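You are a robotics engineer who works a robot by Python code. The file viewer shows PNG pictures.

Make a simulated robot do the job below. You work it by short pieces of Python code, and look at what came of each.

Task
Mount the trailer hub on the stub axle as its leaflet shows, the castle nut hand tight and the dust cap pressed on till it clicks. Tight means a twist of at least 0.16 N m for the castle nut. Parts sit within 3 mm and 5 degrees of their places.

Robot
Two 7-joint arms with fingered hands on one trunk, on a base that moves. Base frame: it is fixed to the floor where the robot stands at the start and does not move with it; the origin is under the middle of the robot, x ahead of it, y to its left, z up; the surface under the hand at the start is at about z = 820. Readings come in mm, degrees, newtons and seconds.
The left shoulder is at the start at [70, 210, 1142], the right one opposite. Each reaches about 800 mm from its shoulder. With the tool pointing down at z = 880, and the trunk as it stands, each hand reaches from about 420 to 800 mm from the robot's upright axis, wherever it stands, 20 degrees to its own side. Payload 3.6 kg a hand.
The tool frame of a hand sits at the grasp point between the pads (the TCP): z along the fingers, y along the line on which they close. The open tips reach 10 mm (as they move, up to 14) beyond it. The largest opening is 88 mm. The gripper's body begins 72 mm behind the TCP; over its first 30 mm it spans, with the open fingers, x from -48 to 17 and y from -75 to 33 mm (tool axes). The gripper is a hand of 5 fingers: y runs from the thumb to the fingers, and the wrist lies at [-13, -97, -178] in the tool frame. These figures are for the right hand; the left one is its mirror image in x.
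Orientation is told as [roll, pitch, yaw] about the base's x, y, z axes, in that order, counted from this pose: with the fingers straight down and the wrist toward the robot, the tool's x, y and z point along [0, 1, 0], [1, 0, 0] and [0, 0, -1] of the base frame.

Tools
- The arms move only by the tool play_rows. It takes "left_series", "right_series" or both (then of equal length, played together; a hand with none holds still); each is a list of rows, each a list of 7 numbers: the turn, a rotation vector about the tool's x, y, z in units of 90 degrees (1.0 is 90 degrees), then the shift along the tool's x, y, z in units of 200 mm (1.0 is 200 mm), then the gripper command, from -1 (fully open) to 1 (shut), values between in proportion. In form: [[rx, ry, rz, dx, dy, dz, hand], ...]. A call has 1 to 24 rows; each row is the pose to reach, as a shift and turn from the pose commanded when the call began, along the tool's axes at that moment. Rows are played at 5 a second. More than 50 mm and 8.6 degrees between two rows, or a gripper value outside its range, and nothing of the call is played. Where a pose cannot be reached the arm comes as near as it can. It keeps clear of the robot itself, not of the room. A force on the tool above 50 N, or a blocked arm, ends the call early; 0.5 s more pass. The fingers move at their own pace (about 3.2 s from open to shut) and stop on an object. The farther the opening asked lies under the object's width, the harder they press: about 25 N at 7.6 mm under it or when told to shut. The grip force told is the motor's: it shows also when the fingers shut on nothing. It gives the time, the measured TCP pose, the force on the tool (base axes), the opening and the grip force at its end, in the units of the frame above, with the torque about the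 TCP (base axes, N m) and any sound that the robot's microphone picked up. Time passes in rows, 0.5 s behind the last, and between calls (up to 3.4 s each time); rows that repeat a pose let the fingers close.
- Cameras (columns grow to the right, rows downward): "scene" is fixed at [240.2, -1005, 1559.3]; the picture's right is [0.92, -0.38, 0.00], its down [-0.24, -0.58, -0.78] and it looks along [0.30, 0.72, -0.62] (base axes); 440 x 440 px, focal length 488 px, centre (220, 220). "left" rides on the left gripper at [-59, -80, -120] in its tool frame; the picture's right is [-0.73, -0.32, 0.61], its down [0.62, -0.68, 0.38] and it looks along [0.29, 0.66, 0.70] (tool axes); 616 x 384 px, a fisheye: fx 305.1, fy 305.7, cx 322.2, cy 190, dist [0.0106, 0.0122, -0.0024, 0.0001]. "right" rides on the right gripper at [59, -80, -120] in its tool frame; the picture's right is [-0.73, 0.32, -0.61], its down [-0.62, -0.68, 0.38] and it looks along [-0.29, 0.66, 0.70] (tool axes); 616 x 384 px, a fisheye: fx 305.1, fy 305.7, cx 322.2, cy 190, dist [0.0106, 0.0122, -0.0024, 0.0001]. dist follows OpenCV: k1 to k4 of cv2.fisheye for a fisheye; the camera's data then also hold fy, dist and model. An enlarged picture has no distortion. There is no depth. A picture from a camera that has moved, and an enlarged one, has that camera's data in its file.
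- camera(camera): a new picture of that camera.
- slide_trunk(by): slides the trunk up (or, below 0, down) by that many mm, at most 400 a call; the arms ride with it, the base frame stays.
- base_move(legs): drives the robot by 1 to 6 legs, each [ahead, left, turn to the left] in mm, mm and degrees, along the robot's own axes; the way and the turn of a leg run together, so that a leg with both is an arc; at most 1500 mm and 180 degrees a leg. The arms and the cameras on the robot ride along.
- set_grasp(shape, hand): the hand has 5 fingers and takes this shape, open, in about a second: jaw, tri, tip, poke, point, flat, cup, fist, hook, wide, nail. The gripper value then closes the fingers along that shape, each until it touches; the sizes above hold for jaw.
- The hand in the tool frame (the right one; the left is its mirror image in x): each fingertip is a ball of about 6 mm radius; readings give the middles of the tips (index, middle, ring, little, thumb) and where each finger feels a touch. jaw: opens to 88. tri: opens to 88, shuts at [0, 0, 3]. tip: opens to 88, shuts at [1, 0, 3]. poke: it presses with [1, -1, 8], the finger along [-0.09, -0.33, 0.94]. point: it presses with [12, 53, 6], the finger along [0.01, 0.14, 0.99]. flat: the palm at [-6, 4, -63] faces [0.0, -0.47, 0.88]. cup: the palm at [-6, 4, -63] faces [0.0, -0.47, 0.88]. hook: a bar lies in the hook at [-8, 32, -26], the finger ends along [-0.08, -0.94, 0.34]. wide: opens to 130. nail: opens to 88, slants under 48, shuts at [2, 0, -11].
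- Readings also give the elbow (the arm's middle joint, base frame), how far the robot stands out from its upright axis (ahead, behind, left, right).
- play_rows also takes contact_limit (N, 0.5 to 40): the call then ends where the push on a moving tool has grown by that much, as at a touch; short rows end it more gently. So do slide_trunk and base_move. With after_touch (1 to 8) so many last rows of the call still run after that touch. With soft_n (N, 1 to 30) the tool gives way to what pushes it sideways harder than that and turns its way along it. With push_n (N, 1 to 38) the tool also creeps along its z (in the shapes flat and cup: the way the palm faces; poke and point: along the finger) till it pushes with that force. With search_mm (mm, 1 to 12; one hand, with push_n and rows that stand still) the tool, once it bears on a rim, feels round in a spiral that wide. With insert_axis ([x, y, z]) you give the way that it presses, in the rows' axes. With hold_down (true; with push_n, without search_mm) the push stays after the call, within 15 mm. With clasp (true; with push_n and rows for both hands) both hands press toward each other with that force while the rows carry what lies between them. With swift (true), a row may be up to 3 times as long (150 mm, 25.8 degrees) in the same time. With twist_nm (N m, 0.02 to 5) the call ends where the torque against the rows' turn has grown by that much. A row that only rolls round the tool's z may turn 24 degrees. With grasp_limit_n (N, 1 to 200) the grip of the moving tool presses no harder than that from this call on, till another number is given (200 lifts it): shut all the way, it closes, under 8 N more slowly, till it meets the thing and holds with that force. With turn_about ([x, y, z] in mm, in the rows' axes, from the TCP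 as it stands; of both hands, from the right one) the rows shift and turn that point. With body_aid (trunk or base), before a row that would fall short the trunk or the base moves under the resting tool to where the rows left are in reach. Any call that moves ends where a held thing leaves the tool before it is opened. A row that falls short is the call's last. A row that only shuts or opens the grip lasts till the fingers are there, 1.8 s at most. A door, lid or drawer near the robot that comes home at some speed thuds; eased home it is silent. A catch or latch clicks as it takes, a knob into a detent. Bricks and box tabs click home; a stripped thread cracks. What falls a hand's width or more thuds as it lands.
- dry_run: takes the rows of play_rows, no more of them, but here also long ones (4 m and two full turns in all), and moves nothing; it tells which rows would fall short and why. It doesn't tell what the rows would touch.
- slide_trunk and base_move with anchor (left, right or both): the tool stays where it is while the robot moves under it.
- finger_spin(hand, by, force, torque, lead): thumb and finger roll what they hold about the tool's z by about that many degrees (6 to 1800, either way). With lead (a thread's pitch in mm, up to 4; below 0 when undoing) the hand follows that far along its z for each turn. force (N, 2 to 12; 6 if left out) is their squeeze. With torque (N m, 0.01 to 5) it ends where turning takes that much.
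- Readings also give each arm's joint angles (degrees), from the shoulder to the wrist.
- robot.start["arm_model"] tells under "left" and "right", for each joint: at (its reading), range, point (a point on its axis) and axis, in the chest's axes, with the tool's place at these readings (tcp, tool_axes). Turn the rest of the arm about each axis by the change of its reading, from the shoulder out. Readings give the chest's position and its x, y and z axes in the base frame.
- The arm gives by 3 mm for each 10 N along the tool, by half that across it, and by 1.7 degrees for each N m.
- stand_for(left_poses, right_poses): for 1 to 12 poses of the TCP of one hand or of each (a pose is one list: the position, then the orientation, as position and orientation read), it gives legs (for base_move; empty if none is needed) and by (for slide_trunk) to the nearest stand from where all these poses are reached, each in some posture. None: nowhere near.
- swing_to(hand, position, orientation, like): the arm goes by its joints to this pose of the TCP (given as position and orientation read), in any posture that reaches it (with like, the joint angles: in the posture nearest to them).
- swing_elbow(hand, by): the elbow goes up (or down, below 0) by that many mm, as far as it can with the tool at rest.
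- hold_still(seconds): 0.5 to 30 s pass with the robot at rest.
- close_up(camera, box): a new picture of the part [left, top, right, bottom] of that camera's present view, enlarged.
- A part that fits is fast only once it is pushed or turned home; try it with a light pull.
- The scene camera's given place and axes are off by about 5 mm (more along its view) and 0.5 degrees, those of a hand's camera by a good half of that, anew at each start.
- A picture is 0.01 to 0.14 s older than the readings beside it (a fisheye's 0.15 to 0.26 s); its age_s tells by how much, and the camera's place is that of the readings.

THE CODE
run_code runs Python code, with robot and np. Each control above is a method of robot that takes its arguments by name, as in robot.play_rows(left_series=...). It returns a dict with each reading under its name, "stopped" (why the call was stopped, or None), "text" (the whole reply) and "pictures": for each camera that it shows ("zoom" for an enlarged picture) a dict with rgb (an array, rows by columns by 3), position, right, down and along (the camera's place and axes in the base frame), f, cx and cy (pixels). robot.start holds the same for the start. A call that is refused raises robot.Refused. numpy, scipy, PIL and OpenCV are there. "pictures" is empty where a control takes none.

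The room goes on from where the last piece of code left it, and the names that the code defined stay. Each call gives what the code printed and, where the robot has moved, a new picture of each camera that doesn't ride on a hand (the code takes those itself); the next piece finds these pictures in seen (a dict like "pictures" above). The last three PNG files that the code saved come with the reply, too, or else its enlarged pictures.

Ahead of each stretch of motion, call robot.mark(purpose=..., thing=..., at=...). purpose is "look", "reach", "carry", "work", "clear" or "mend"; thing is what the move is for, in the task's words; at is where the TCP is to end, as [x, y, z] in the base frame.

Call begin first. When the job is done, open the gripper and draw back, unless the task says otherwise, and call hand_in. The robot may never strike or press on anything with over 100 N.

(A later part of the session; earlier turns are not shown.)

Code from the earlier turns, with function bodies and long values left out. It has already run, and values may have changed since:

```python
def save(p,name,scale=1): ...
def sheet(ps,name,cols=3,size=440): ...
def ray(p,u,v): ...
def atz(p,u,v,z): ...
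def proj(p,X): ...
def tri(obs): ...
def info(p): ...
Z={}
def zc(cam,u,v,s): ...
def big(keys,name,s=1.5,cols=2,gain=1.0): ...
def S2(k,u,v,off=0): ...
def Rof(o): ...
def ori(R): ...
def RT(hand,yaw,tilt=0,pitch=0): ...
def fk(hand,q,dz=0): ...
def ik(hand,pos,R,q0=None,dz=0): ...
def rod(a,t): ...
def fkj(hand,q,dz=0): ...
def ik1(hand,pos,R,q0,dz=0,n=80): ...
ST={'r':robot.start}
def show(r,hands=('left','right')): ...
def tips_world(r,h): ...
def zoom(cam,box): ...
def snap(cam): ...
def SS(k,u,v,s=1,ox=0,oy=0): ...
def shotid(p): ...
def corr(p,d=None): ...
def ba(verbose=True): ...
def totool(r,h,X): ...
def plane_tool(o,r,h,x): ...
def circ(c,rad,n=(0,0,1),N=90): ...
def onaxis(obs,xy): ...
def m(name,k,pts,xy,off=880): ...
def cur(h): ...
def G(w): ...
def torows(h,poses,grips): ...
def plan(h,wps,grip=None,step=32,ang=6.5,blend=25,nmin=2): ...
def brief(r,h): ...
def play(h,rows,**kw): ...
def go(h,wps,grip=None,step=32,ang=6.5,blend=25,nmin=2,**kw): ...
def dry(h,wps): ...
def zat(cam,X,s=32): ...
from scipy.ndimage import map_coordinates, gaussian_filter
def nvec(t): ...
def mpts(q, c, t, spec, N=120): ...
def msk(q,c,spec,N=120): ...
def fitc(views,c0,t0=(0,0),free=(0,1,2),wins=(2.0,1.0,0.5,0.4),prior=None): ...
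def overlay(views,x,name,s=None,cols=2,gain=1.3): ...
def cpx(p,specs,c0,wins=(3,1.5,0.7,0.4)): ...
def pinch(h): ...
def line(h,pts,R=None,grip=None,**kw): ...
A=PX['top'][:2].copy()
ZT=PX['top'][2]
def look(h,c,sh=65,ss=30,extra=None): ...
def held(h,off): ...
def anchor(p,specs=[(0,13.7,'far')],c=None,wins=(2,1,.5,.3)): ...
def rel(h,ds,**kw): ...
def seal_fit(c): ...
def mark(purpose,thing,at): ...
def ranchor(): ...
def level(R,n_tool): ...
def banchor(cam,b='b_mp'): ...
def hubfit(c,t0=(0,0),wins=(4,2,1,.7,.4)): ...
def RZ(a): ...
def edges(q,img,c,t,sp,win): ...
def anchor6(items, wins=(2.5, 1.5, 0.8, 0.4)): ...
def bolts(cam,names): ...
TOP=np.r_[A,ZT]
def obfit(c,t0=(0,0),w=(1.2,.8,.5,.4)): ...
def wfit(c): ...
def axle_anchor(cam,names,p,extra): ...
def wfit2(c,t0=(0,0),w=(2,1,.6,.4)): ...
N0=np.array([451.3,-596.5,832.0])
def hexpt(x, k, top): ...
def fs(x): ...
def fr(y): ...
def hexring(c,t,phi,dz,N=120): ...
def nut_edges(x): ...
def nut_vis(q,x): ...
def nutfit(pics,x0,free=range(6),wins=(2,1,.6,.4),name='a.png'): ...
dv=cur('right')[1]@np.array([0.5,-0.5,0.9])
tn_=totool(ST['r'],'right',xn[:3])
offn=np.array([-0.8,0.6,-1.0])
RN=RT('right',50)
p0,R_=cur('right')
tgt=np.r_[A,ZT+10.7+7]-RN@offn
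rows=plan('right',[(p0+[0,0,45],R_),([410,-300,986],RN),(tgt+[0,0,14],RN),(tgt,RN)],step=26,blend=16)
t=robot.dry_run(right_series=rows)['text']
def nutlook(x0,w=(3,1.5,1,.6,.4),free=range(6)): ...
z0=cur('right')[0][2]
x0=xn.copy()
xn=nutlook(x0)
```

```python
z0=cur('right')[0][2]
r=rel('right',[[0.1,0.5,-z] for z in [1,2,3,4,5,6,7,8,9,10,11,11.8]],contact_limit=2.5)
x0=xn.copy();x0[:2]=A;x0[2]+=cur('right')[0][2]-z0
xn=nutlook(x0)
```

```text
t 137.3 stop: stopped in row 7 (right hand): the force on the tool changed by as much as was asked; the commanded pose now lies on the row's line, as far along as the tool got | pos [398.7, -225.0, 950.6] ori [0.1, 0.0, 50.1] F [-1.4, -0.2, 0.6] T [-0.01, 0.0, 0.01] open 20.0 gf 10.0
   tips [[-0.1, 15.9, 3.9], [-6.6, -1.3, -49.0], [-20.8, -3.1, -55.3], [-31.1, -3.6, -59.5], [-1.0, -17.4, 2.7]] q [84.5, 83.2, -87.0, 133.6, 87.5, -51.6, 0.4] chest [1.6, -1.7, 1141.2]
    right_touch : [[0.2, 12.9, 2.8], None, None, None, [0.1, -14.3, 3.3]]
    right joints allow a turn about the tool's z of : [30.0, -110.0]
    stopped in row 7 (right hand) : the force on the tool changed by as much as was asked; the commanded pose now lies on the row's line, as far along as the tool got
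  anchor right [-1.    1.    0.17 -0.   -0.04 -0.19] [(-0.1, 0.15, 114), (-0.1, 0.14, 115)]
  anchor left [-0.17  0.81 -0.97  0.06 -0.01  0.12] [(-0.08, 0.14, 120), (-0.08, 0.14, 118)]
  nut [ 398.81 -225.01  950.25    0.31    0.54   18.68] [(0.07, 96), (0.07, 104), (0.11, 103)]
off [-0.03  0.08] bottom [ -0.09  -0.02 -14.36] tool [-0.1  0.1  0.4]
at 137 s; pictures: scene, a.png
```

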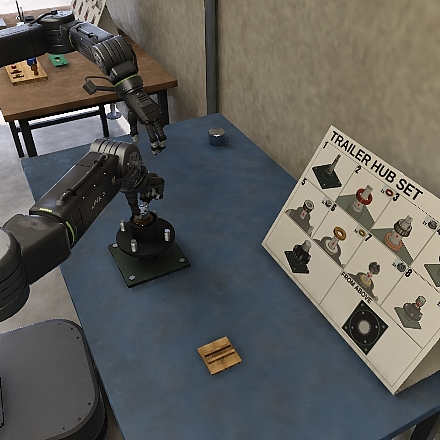

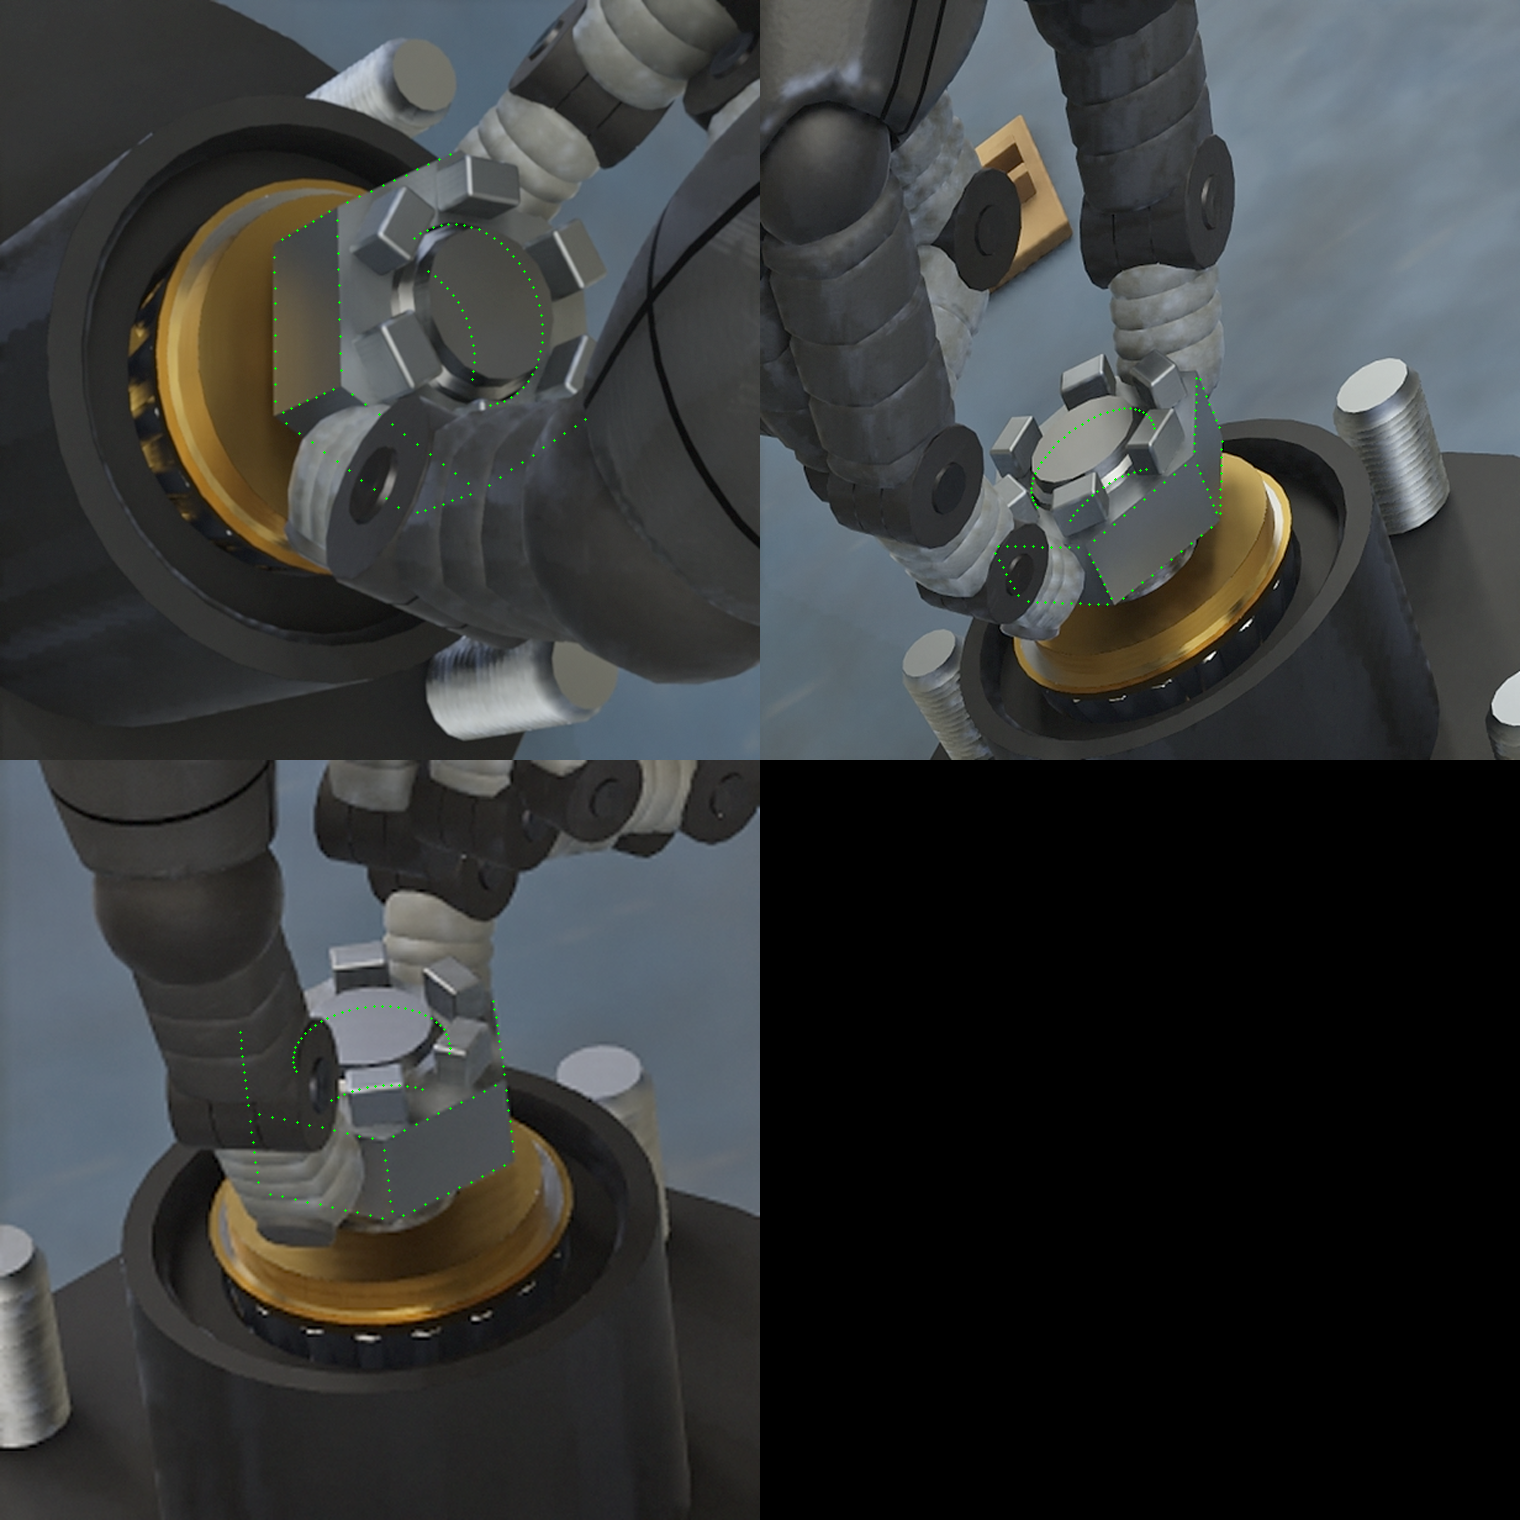

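```python
mark('work','castle nut',np.r_[A,944])
z0=cur('right')[0][2]
r=robot.finger_spin(hand='right',by=360,force=6,torque=0.22,lead=1.5);brief(r,'right')
print([l for l in r['text'].split('\n') if not l.startswith(('left_','right_'))])
def nutsearch(zs):
    c=np.r_[A,np.mean(zs)]
    Z['t1']=zat('right',c-[0,0,8],62);u,v_=proj(corr(snap('left')),c)[0];Z['t3']=zoom('left',[u-40,0,u+40,80]);Z['t2']=zat('scene',c-[0,0,8],20)
    anchor6(bolts('right',['b_mm','b_mp'])+[(Z['t1'],TOP,[(0,13.7,'near')])]);anchor6(bolts('left',['b_pp','b_mp'])+[(Z['t3'],TOP,[(0,13.7,'near')])],wins=(1.2,.8,.4))
    pics=[Z['t1'],Z['t3'],Z['t2']];V=[(corr(p),gaussian_filter(np.sqrt(p['rgb']/255.)*255,(1.5,1.5,0))) for p in pics];best=[]
    for z in np.arange(zs[0],zs[1],0.35):
        for ph in np.arange(0,60,1.5):
            x=np.r_[A,z,0,0,ph];X,T,Nn,ty=nut_edges(x);sc_=0
            for q,img in V:
                ok=nut_vis(q,x)&(ty<3);uv=proj(q,X[ok]);tn=proj(q,X[ok]+0.01*T[ok])-uv;nn=np.stack([tn[:,1],-tn[:,0]],1);nn/=np.linalg.norm(nn,axis=1)[:,None]
                a=np.clip(np.round(uv+2*nn).astype(int),0,img.shape[0]-1);b=np.clip(np.round(uv-2*nn).astype(int),0,img.shape[0]-1)
                sc_+=np.sqrt(np.linalg.norm(img[a[:,1],a[:,0]]-img[b[:,1],b[:,0]],axis=1)).mean()
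            best.append((sc_,z,ph))
    best.sort(reverse=True);print(np.round(best[:2],2))
    x=nutfit(pics,np.r_[A,best[0][1],0,0,best[0][2]],wins=(.6,.4,.3));print('gap to washer',round(x[2]-10.7-932.85,2),'tool',totool(ST['r'],'right',x[:3]).round(1));return x
xn=nutsearch((943,951.5))
```

```text
t 157.8 stop: None | pos [398.0, -224.6, 948.3] ori [0.0, 0.0, 50.1] F [-0.9, -0.7, 0.3] T [0.05, -0.03, -0.03] open 25.5 gf 0.0
   tips [[5.8, 20.0, 4.1], [-7.1, -2.7, -42.8], [-21.1, -3.9, -50.5], [-31.2, -5.2, -55.2], [-6.3, -20.5, 4.2]] q [84.3, 83.2, -87.0, 133.5, 87.4, -51.4, 0.3] chest [2.0, -1.5, 1141.3]
    right_touch : [None, None, None, None, [-5.1, -14.6, 3.0]]
    fingers rolled : 362.0
    strokes : 10
['clock: 157.8', 'trunk travel left (down, up): [-678.0, 262.0]', 'robot x, y, heading: [-2.3, 0.5, 0.1]', 'stands out: [518.0, 267.0, 389.0, 579.0]', 'chest position: [2.0, -1.5, 1141.3]', 'chest axes: [[1.0, 0.0, -0.0024], [0.0, 1.0, 0.001], [0.0024, -0.001, 1.0]]', 'fingers rolled: 362.0', 'strokes: 10']
  anchor right [ 2.42 -0.65  3.14 -0.28 -0.97  0.03] [(-0.11, 0.16, 113), (-0.11, 0.14, 116), (0.0, 0.02, 50)]
  anchor left [ 0.13  1.09 -0.58  0.11 -0.06  0.04] [(-0.08, 0.14, 120), (-0.07, 0.13, 118), (-0.0, 0.04, 50)]
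[[ 13.05 948.25  12.  ]
 [ 12.83 947.9   12.  ]]
  nut [ 398.85 -225.05  948.21   -0.05    0.06   11.7 ] [(0.11, 82), (0.08, 113), (0.11, 95)]
gap to washer 4.66 tool [-0.9  0.2  0.1]
at 158 s; pictures: scene, a.png
```

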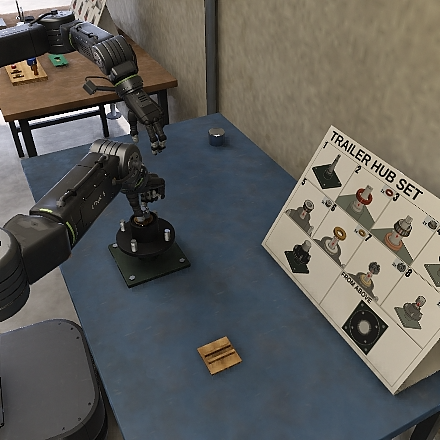

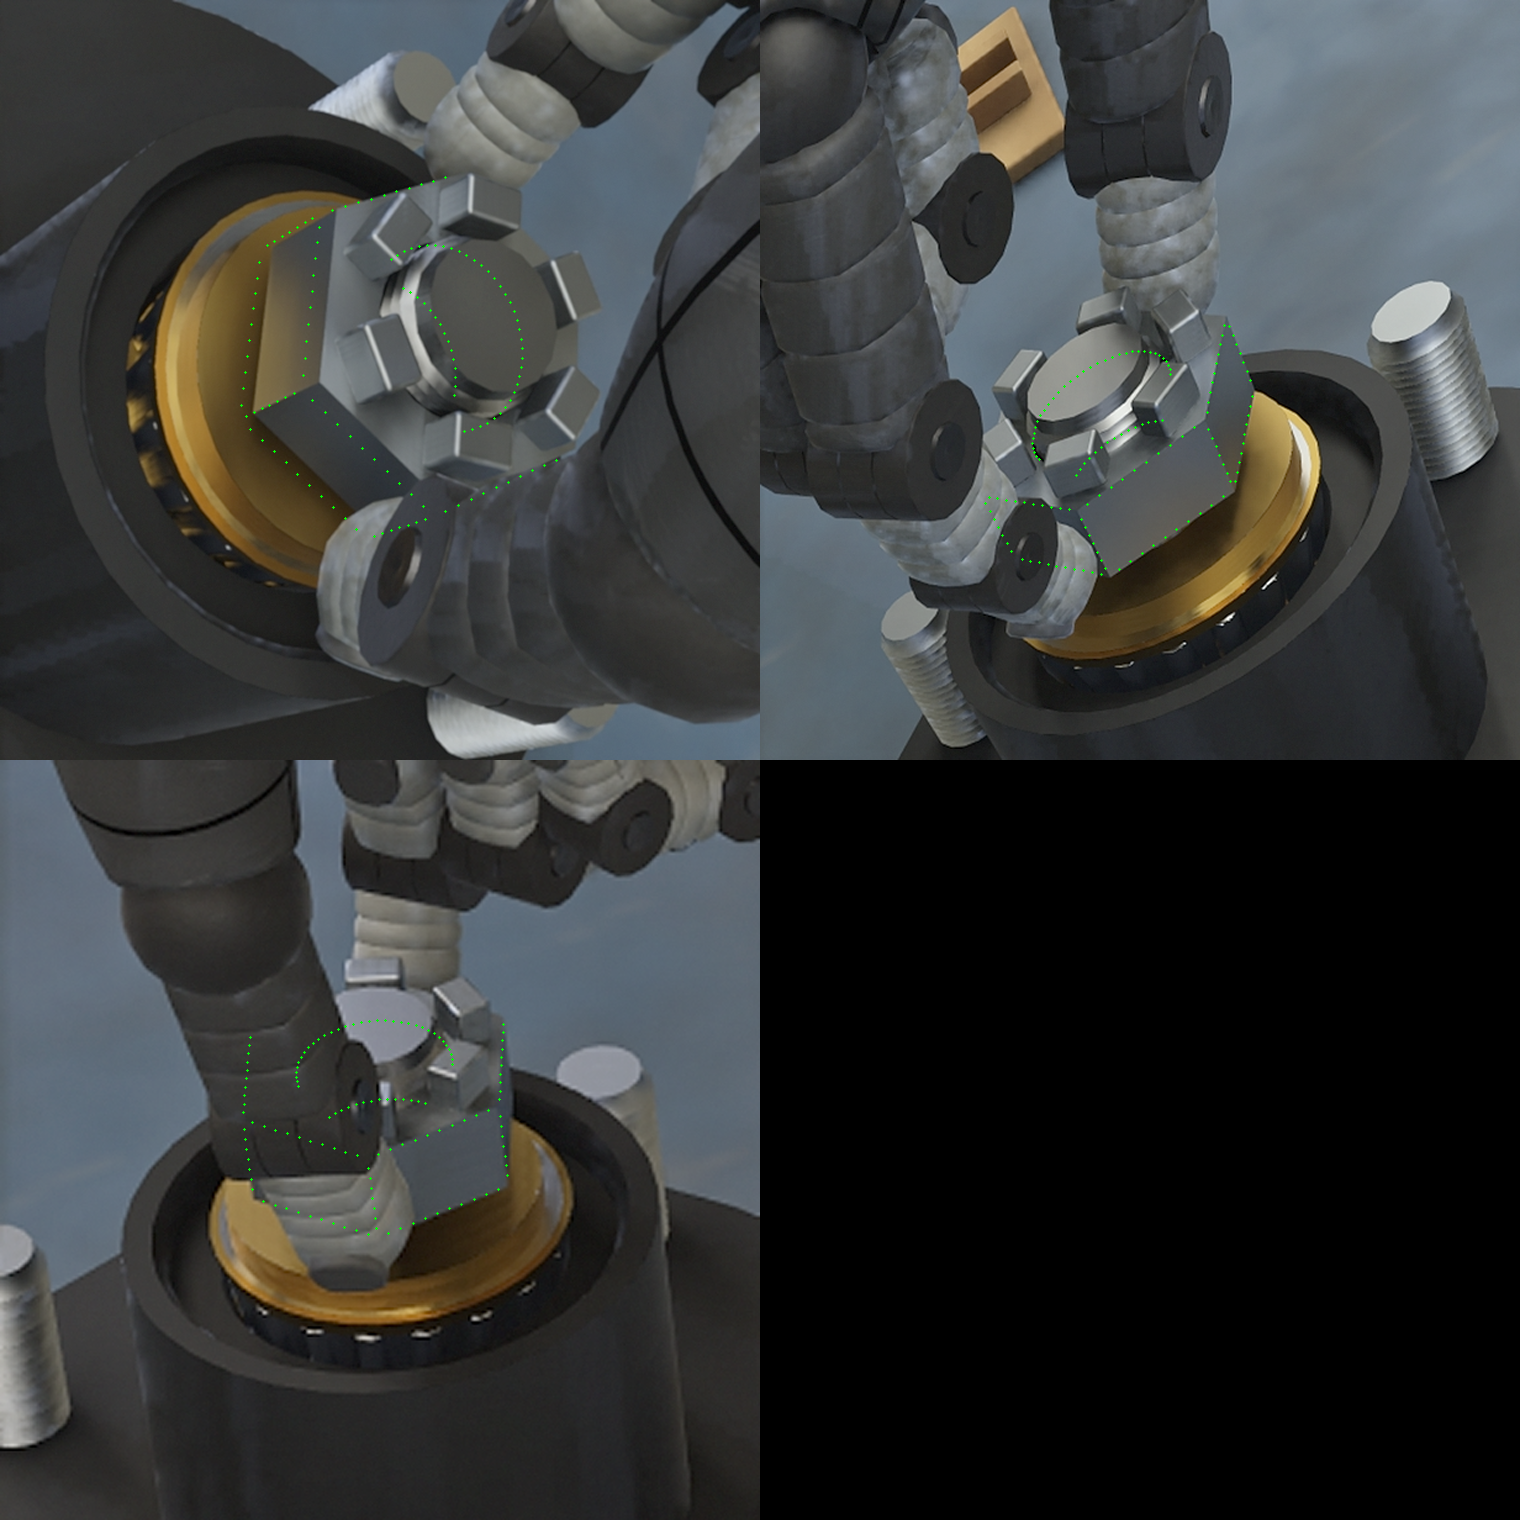

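```python
r=robot.finger_spin(hand='right',by=1080,force=7,torque=0.25,lead=1.9);brief(r,'right')
print([l for l in r['text'].split('\n') if not l.startswith(('left_','right_'))][6:])
import inspect
def nutsearch(zs):
    c=np.r_[A,np.mean(zs)]
    Z['t1']=zat('right',c-[0,0,8],62);u,v_=proj(corr(snap('left')),c)[0];Z['t3']=zoom('left',[u-40,0,u+40,80]);Z['t2']=zat('scene',c-[0,0,8],20)
    anchor6(bolts('right',['b_mm','b_mp']));anchor6(bolts('left',['b_pp','b_mp'])+[(Z['t3'],TOP,[(0,13.7,'near')])],wins=(1.2,.8,.4))
    pics=[Z['t1'],Z['t3'],Z['t2']];V=[(corr(p),gaussian_filter(np.sqrt(p['rgb']/255.)*255,(1.5,1.5,0))) for p in pics];best=[]
    for z in np.arange(zs[0],zs[1],0.35):
        for ph in np.arange(0,60,1.5):
            x=np.r_[A,z,0,0,ph];X,T,Nn,ty=nut_edges(x);sc_=0
            for q,img in V:
                ok=nut_vis(q,x)&(ty<3);uv=proj(q,X[ok]);tn=proj(q,X[ok]+0.01*T[ok])-uv;nn=np.stack([tn[:,1],-tn[:,0]],1);nn/=np.linalg.norm(nn,axis=1)[:,None]
                a=np.clip(np.round(uv+2*nn).astype(int),0,img.shape[0]-1);b=np.clip(np.round(uv-2*nn).astype(int),0,img.shape[0]-1)
                sc_+=np.sqrt(np.linalg.norm(img[a[:,1],a[:,0]]-img[b[:,1],b[:,0]],axis=1)).mean()
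            best.append((sc_,z,ph))
    best.sort(reverse=True);print(np.round(best[:2],2))
    x=nutfit(pics,np.r_[A,best[0][1],0,0,best[0][2]],wins=(.6,.4,.3));print('gap to washer',round(x[2]-10.7-932.85,2),'tool',totool(ST['r'],'right',x[:3]).round(1));return x
xn=nutsearch((941.5,948.5))
```

```text
t 219.4 stop: None | pos [397.7, -224.7, 943.4] ori [0.0, 0.0, 50.1] F [-0.2, -0.4, 0.5] T [-0.02, -0.03, 0.02] open 29.8 gf 0.0
   tips [[6.2, 19.4, 2.5], [-7.1, -2.7, -42.8], [-21.2, -6.0, -48.5], [-30.5, -5.3, -53.8], [-6.8, -21.7, 2.7]] q [83.5, 83.2, -87.5, 133.5, 86.4, -50.6, 0.2] chest [2.1, -1.5, 1141.3]
    left_mean force : [-0.03, 0.02, 0.02]
    right_mean force : [-0.09, -0.44, 0.19]
    fingers rolled : 1075.0
    strokes : 30
['fingers rolled: 1075.0', 'strokes: 30']
  anchor right [-0.77 -0.27  0.44  0.05 -0.02 -0.07] [(-0.09, 0.16, 114), (-0.09, 0.14, 114)]
  anchor left [ 0.25  1.52 -0.85  0.21 -0.07  0.05] [(-0.08, 0.13, 120), (-0.06, 0.15, 118), (-0.01, 0.04, 50)]
[[ 14.15 944.3   37.5 ]
 [ 13.63 944.3   36.  ]]
  nut [ 398.83 -225.1   944.38    0.59    0.43   36.85] [(0.04, 109), (0.08, 115), (0.08, 104)]
gap to washer 0.83 tool [-1.1  0.4 -1. ]
at 219 s; pictures: scene, a.png
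```

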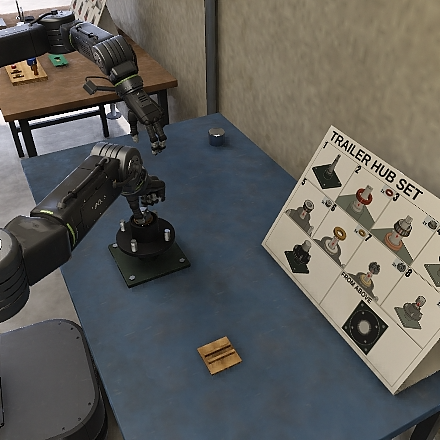

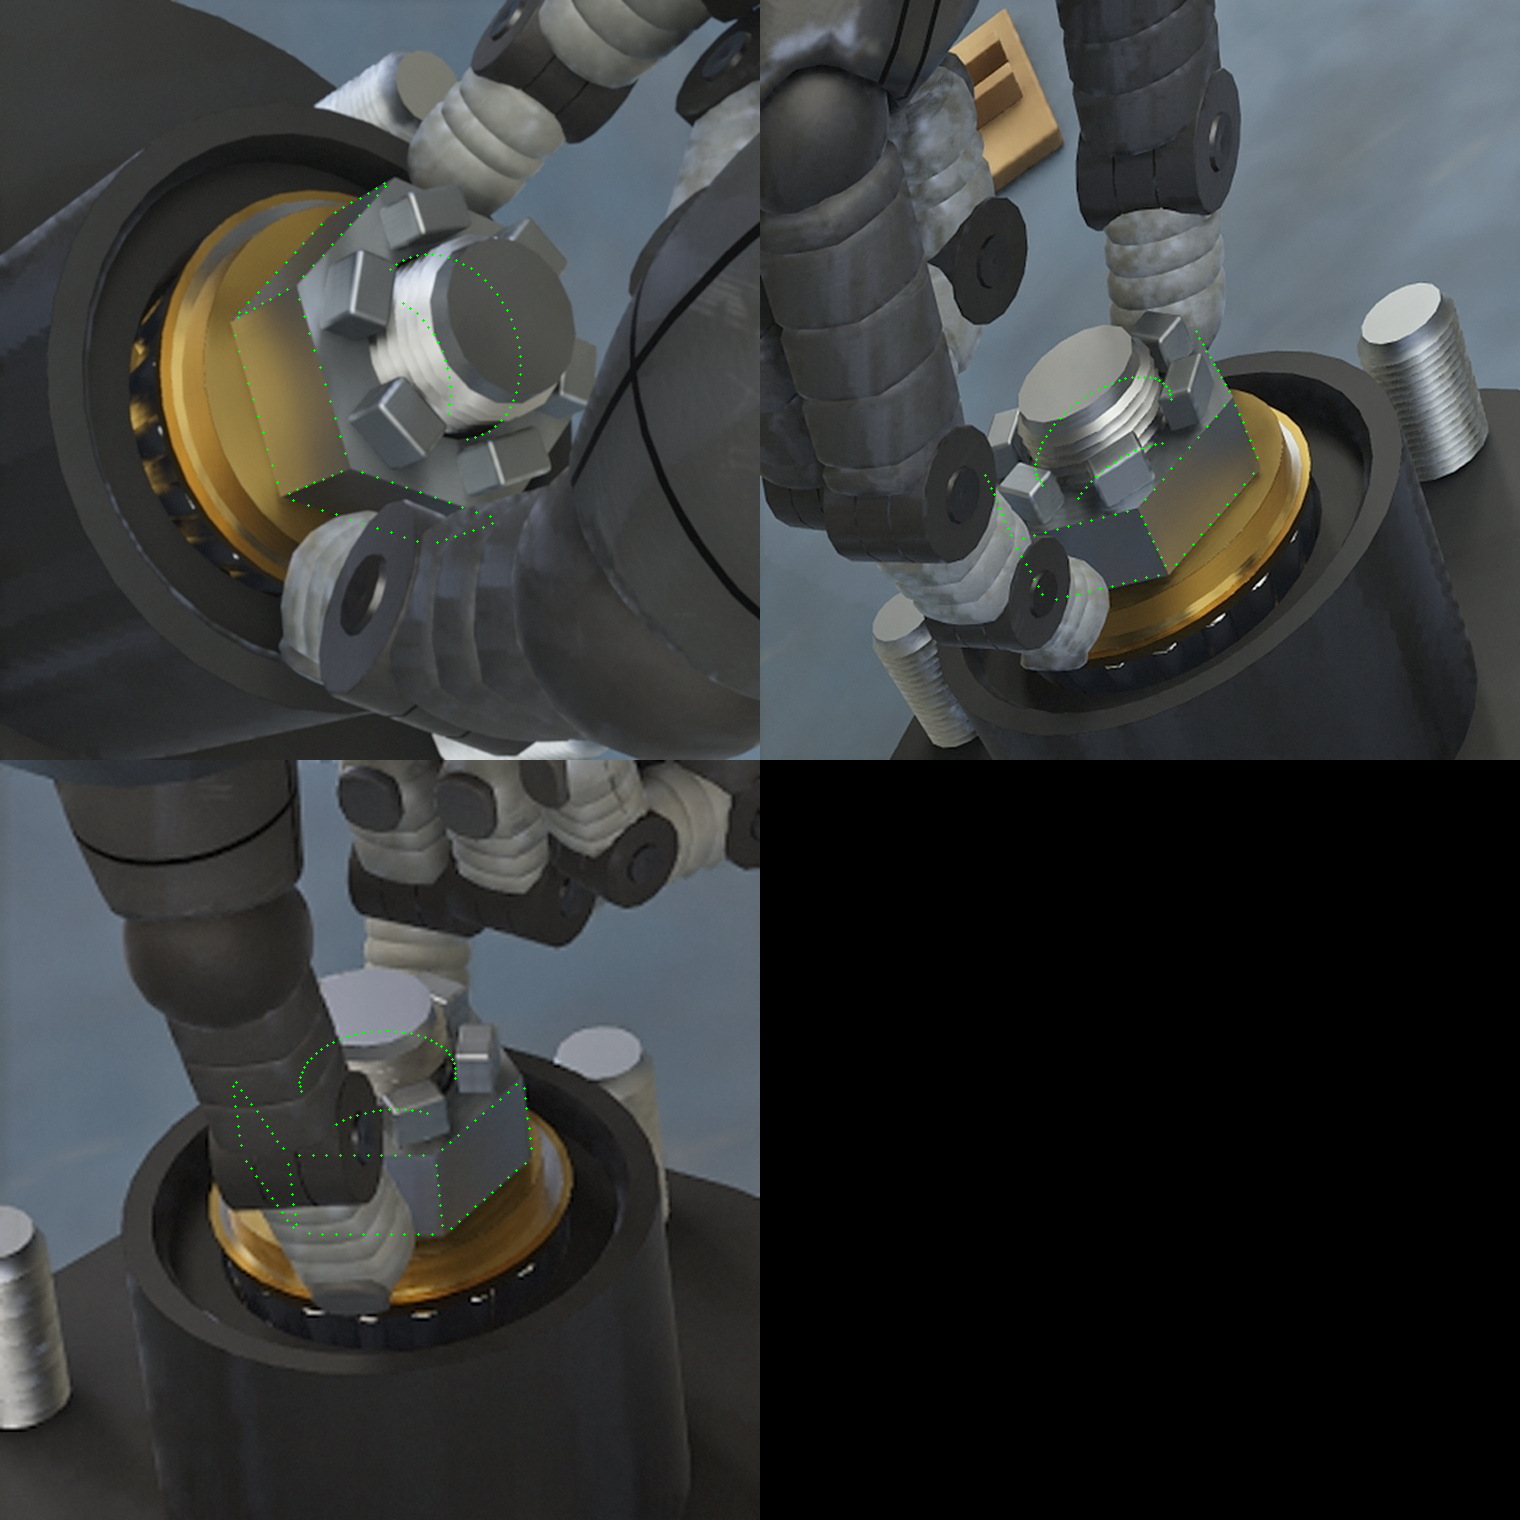

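```python
r=robot.finger_spin(hand='right',by=540,force=8,torque=0.25,lead=1.0);brief(r,'right')
print([l for l in r['text'].split('\n') if not l.startswith(('left_','right_'))][6:])
xn=nutsearch((941.5,945.5))
```

```text
t 284.6 stop: the twist at the wrist rose to the torque asked for | pos [399.4, -227.6, 941.8] ori [0.5, -0.1, 29.6] F [-0.7, 0.2, -0.4] T [-0.05, 0.01, -0.01] open 32.8 gf 0.1
   tips [[-0.5, 22.4, 3.2], [-7.7, -3.6, -39.4], [-20.8, -5.7, -47.9], [-30.8, -6.9, -53.6], [-0.3, -23.5, 2.9]] q [52.3, 82.2, -55.6, 139.7, 66.5, -58.8, 31.4] chest [2.0, -1.4, 1141.8]
    left_mean force : [0.11, 0.03, -0.16]
    right_mean force : [0.27, 0.19, 0.02]
    fingers rolled : 481.0
    strokes : 15
['fingers rolled: 481.0', 'strokes: 15', 'stopped: the twist at the wrist rose to the torque asked for']
  anchor right [ 0.02  1.27  0.81  0.04  0.01 -0.23] [(-0.11, 0.15, 113), (-0.09, 0.15, 115)]
  anchor left [ 0.38  1.18 -0.71  0.14 -0.07  0.02] [(-0.08, 0.13, 119), (-0.07, 0.14, 118), (-0.0, 0.03, 50)]
[[ 17.03 944.3   21.  ]
 [ 16.47 944.3   22.5 ]]
  nut [ 398.88 -224.91  944.19    0.65   -0.09   21.68] [(0.03, 115), (0.04, 125), (0.07, 115)]
gap to washer 0.64 tool [ 2.6  0.9 -2.4]
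at 285 s; pictures: scene, a.png
```

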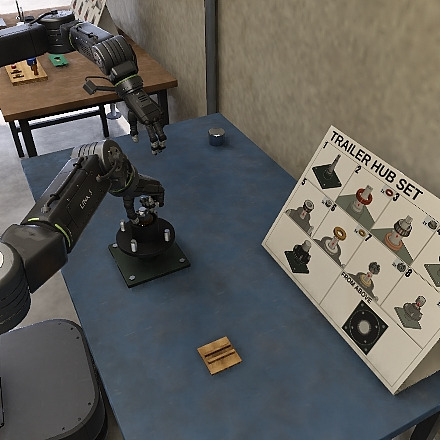

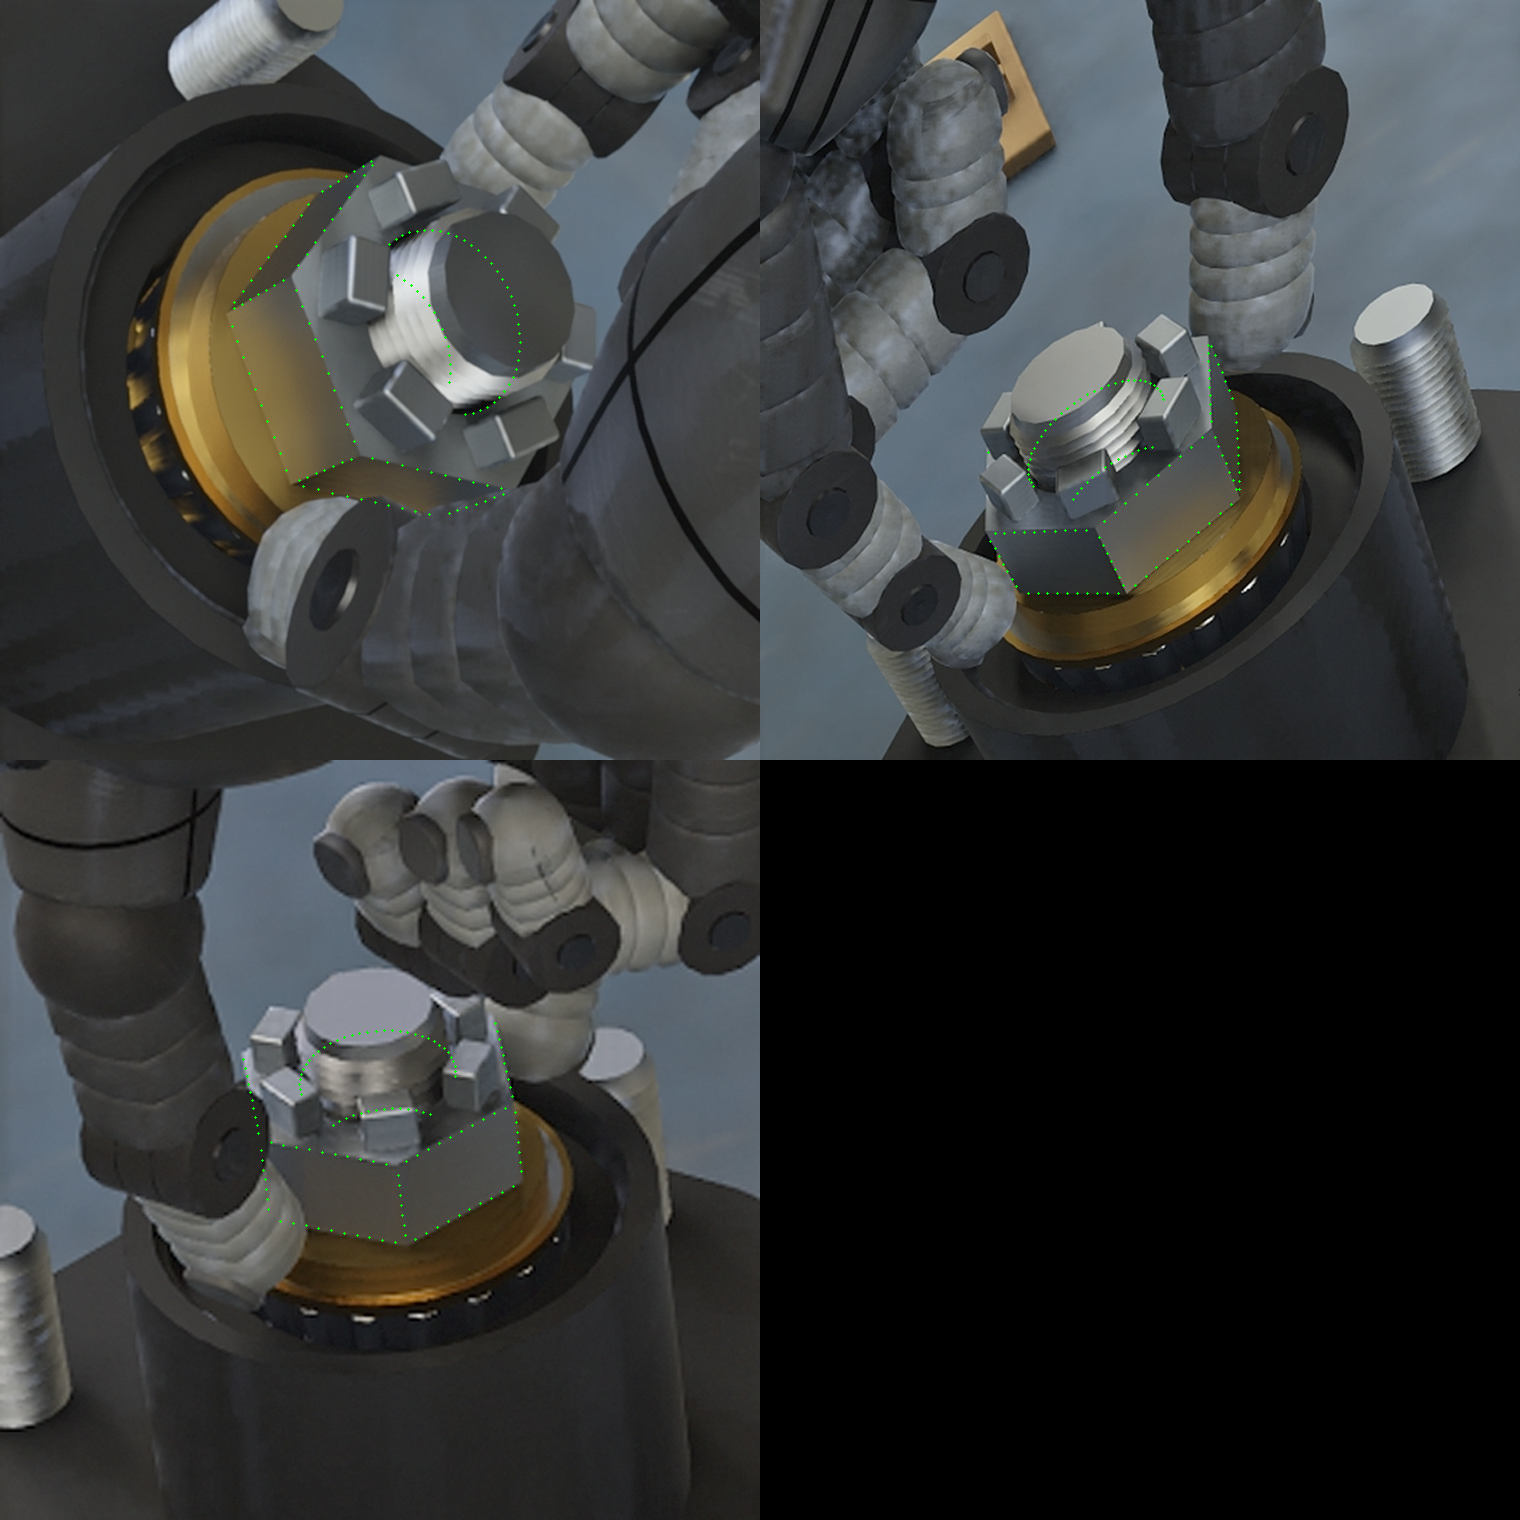

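```python
p0,R_=cur('right');tgt=np.r_[A,943.3]-RT('right',52)@np.array([-0.3,0.3,0])
mark('work','castle nut',tgt)
r=go('right',[(tgt,RT('right',52))],grip=G(38),ang=6)
xn=nutsearch((943.5,945))
tn_=totool(ST['r'],'right',xn[:3]);dv=cur('right')[1]@np.r_[(tn_[:2]-[-0.4,0.2])*0.8,0]
r=rel('right',[dv]*5,grip=1.0,grasp_limit_n=22)
```

```text
t 286.4 stop: None | pos [397.4, -225.1, 943.1] ori [0.1, 0.0, 51.6] F [-0.5, -0.4, 0.1] T [0.03, -0.01, 0.02] open 36.6 gf 0.0
   tips [[-0.3, 25.0, 3.5], [-7.7, -3.6, -39.4], [-21.1, -5.6, -46.0], [-30.2, -6.7, -52.1], [0.4, -24.9, 1.3]] q [52.5, 81.7, -54.9, 133.0, 86.3, -54.9, -2.4] chest [2.0, -1.4, 1141.8]
    right joints allow a turn about the tool's z of : [30.0, -110.0]
  anchor right [-0.26  0.9   0.04 -0.02 -0.01 -0.17] [(-0.11, 0.14, 114), (-0.09, 0.15, 116)]
  anchor left [ 0.06  1.53 -0.62  0.21 -0.04  0.04] [(-0.08, 0.14, 120), (-0.06, 0.15, 119), (-0.01, 0.04, 50)]
[[ 15.97 944.2   21.  ]
 [ 15.57 944.2   22.5 ]]
  nut [ 398.83 -225.01  944.25    0.4     0.18   21.64] [(0.05, 106), (0.08, 120), (0.07, 104)]
gap to washer 0.7 tool [-1.1  1.  -1.2]
t 288.4 stop: None | pos [398.5, -225.7, 942.8] ori [0.1, 0.0, 51.4] F [-1.5, 0.4, -0.1] T [0.04, -0.01, -0.01] open 19.2 gf 21.7
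   tips [[0.3, 14.7, 3.2], [-6.4, -2.3, -47.9], [-20.5, -6.2, -53.1], [-30.1, -6.4, -57.5], [-0.3, -17.9, 2.1]] q [52.5, 81.6, -54.9, 132.9, 86.2, -54.9, -2.3] chest [2.2, -1.7, 1141.8]
    left_mean force : [0.02, -0.11, -0.02]
    right_mean force : [0.76, -0.63, -0.15]
    right_touch : [[0.0, 12.7, 2.5], None, None, None, [-0.1, -13.9, 1.8]]
    right joints allow a turn about the tool's z of : [40.0, -110.0]
at 288 s; pictures: scene, a.png
```

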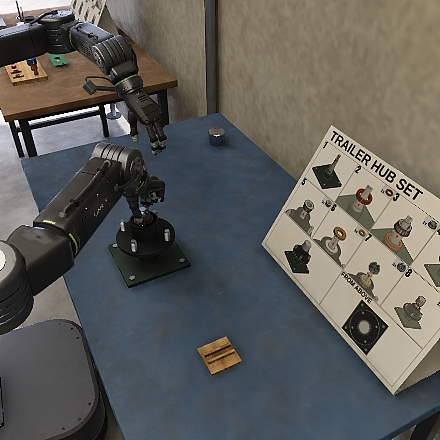

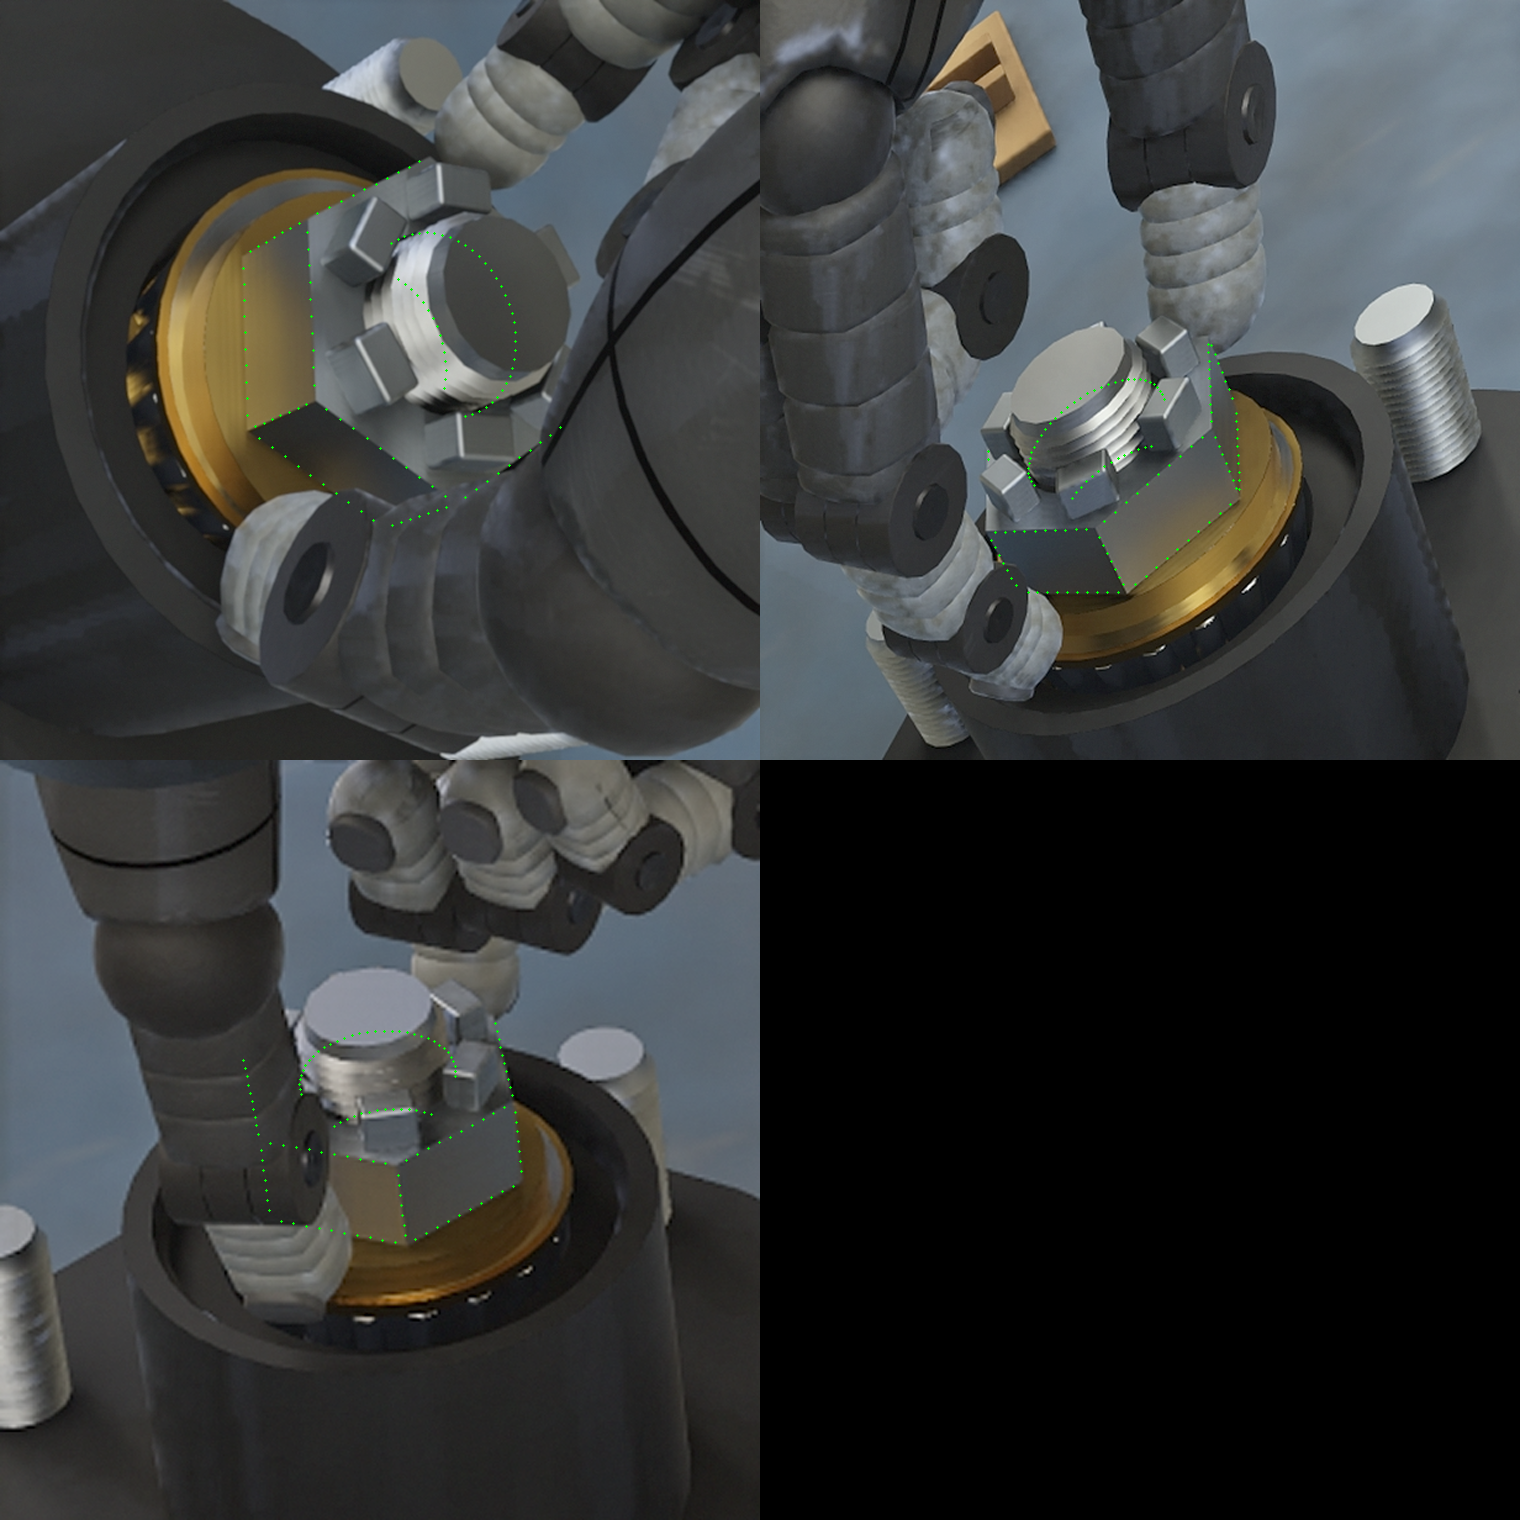

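```python
rows=[[0,0,a/90,0,0,0,1.0] for a in np.arange(2,33,2.0).tolist()]
r=play('right',rows,twist_nm=0.27)
xn=nutsearch((943.5,945))
```

```text
t 291.5 stop: stopped in row 10 (right hand): the torque grew by the amount asked; the commanded pose is now the measured one | pos [397.6, -223.7, 942.2] ori [0.0, 0.0, 34.1] F [-1.0, 1.6, -0.1] T [0.05, 0.01, 0.32] open 18.1 gf 21.2
   tips [[1.9, 14.6, 3.3], [-8.0, -2.4, -48.6], [-20.3, -3.8, -54.5], [-31.6, -5.5, -59.6], [-3.1, -18.3, 1.7]] q [51.6, 81.9, -54.7, 138.9, 69.5, -57.7, 25.3] chest [2.0, -1.3, 1141.8]
    right_touch : [[1.0, 11.4, 2.4], None, None, None, [-3.2, -15.9, 1.9]]
    right joints allow a turn about the tool's z of : [20.0, -130.0]
    stopped in row 10 (right hand) : the torque grew by the amount asked; the commanded pose is now the measured one
  anchor right [-0.02  0.5   0.89 -0.06  0.18  0.2 ] [(-0.12, 0.14, 113), (-0.1, 0.15, 113)]
  anchor left [ 0.32  1.34 -0.74  0.14 -0.08  0.02] [(-0.08, 0.14, 120), (-0.07, 0.15, 119), (-0.0, 0.03, 50)]
[[ 13.36 944.2   21.  ]
 [ 13.33 944.2   22.5 ]]
  nut [ 398.81 -225.36  944.32    0.28    0.76   21.42] [(0.08, 106), (0.07, 116), (0.07, 112)]
gap to washer 0.77 tool [-2.1  0.1 -2.1]
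at 291 s; pictures: scene, a.png
```

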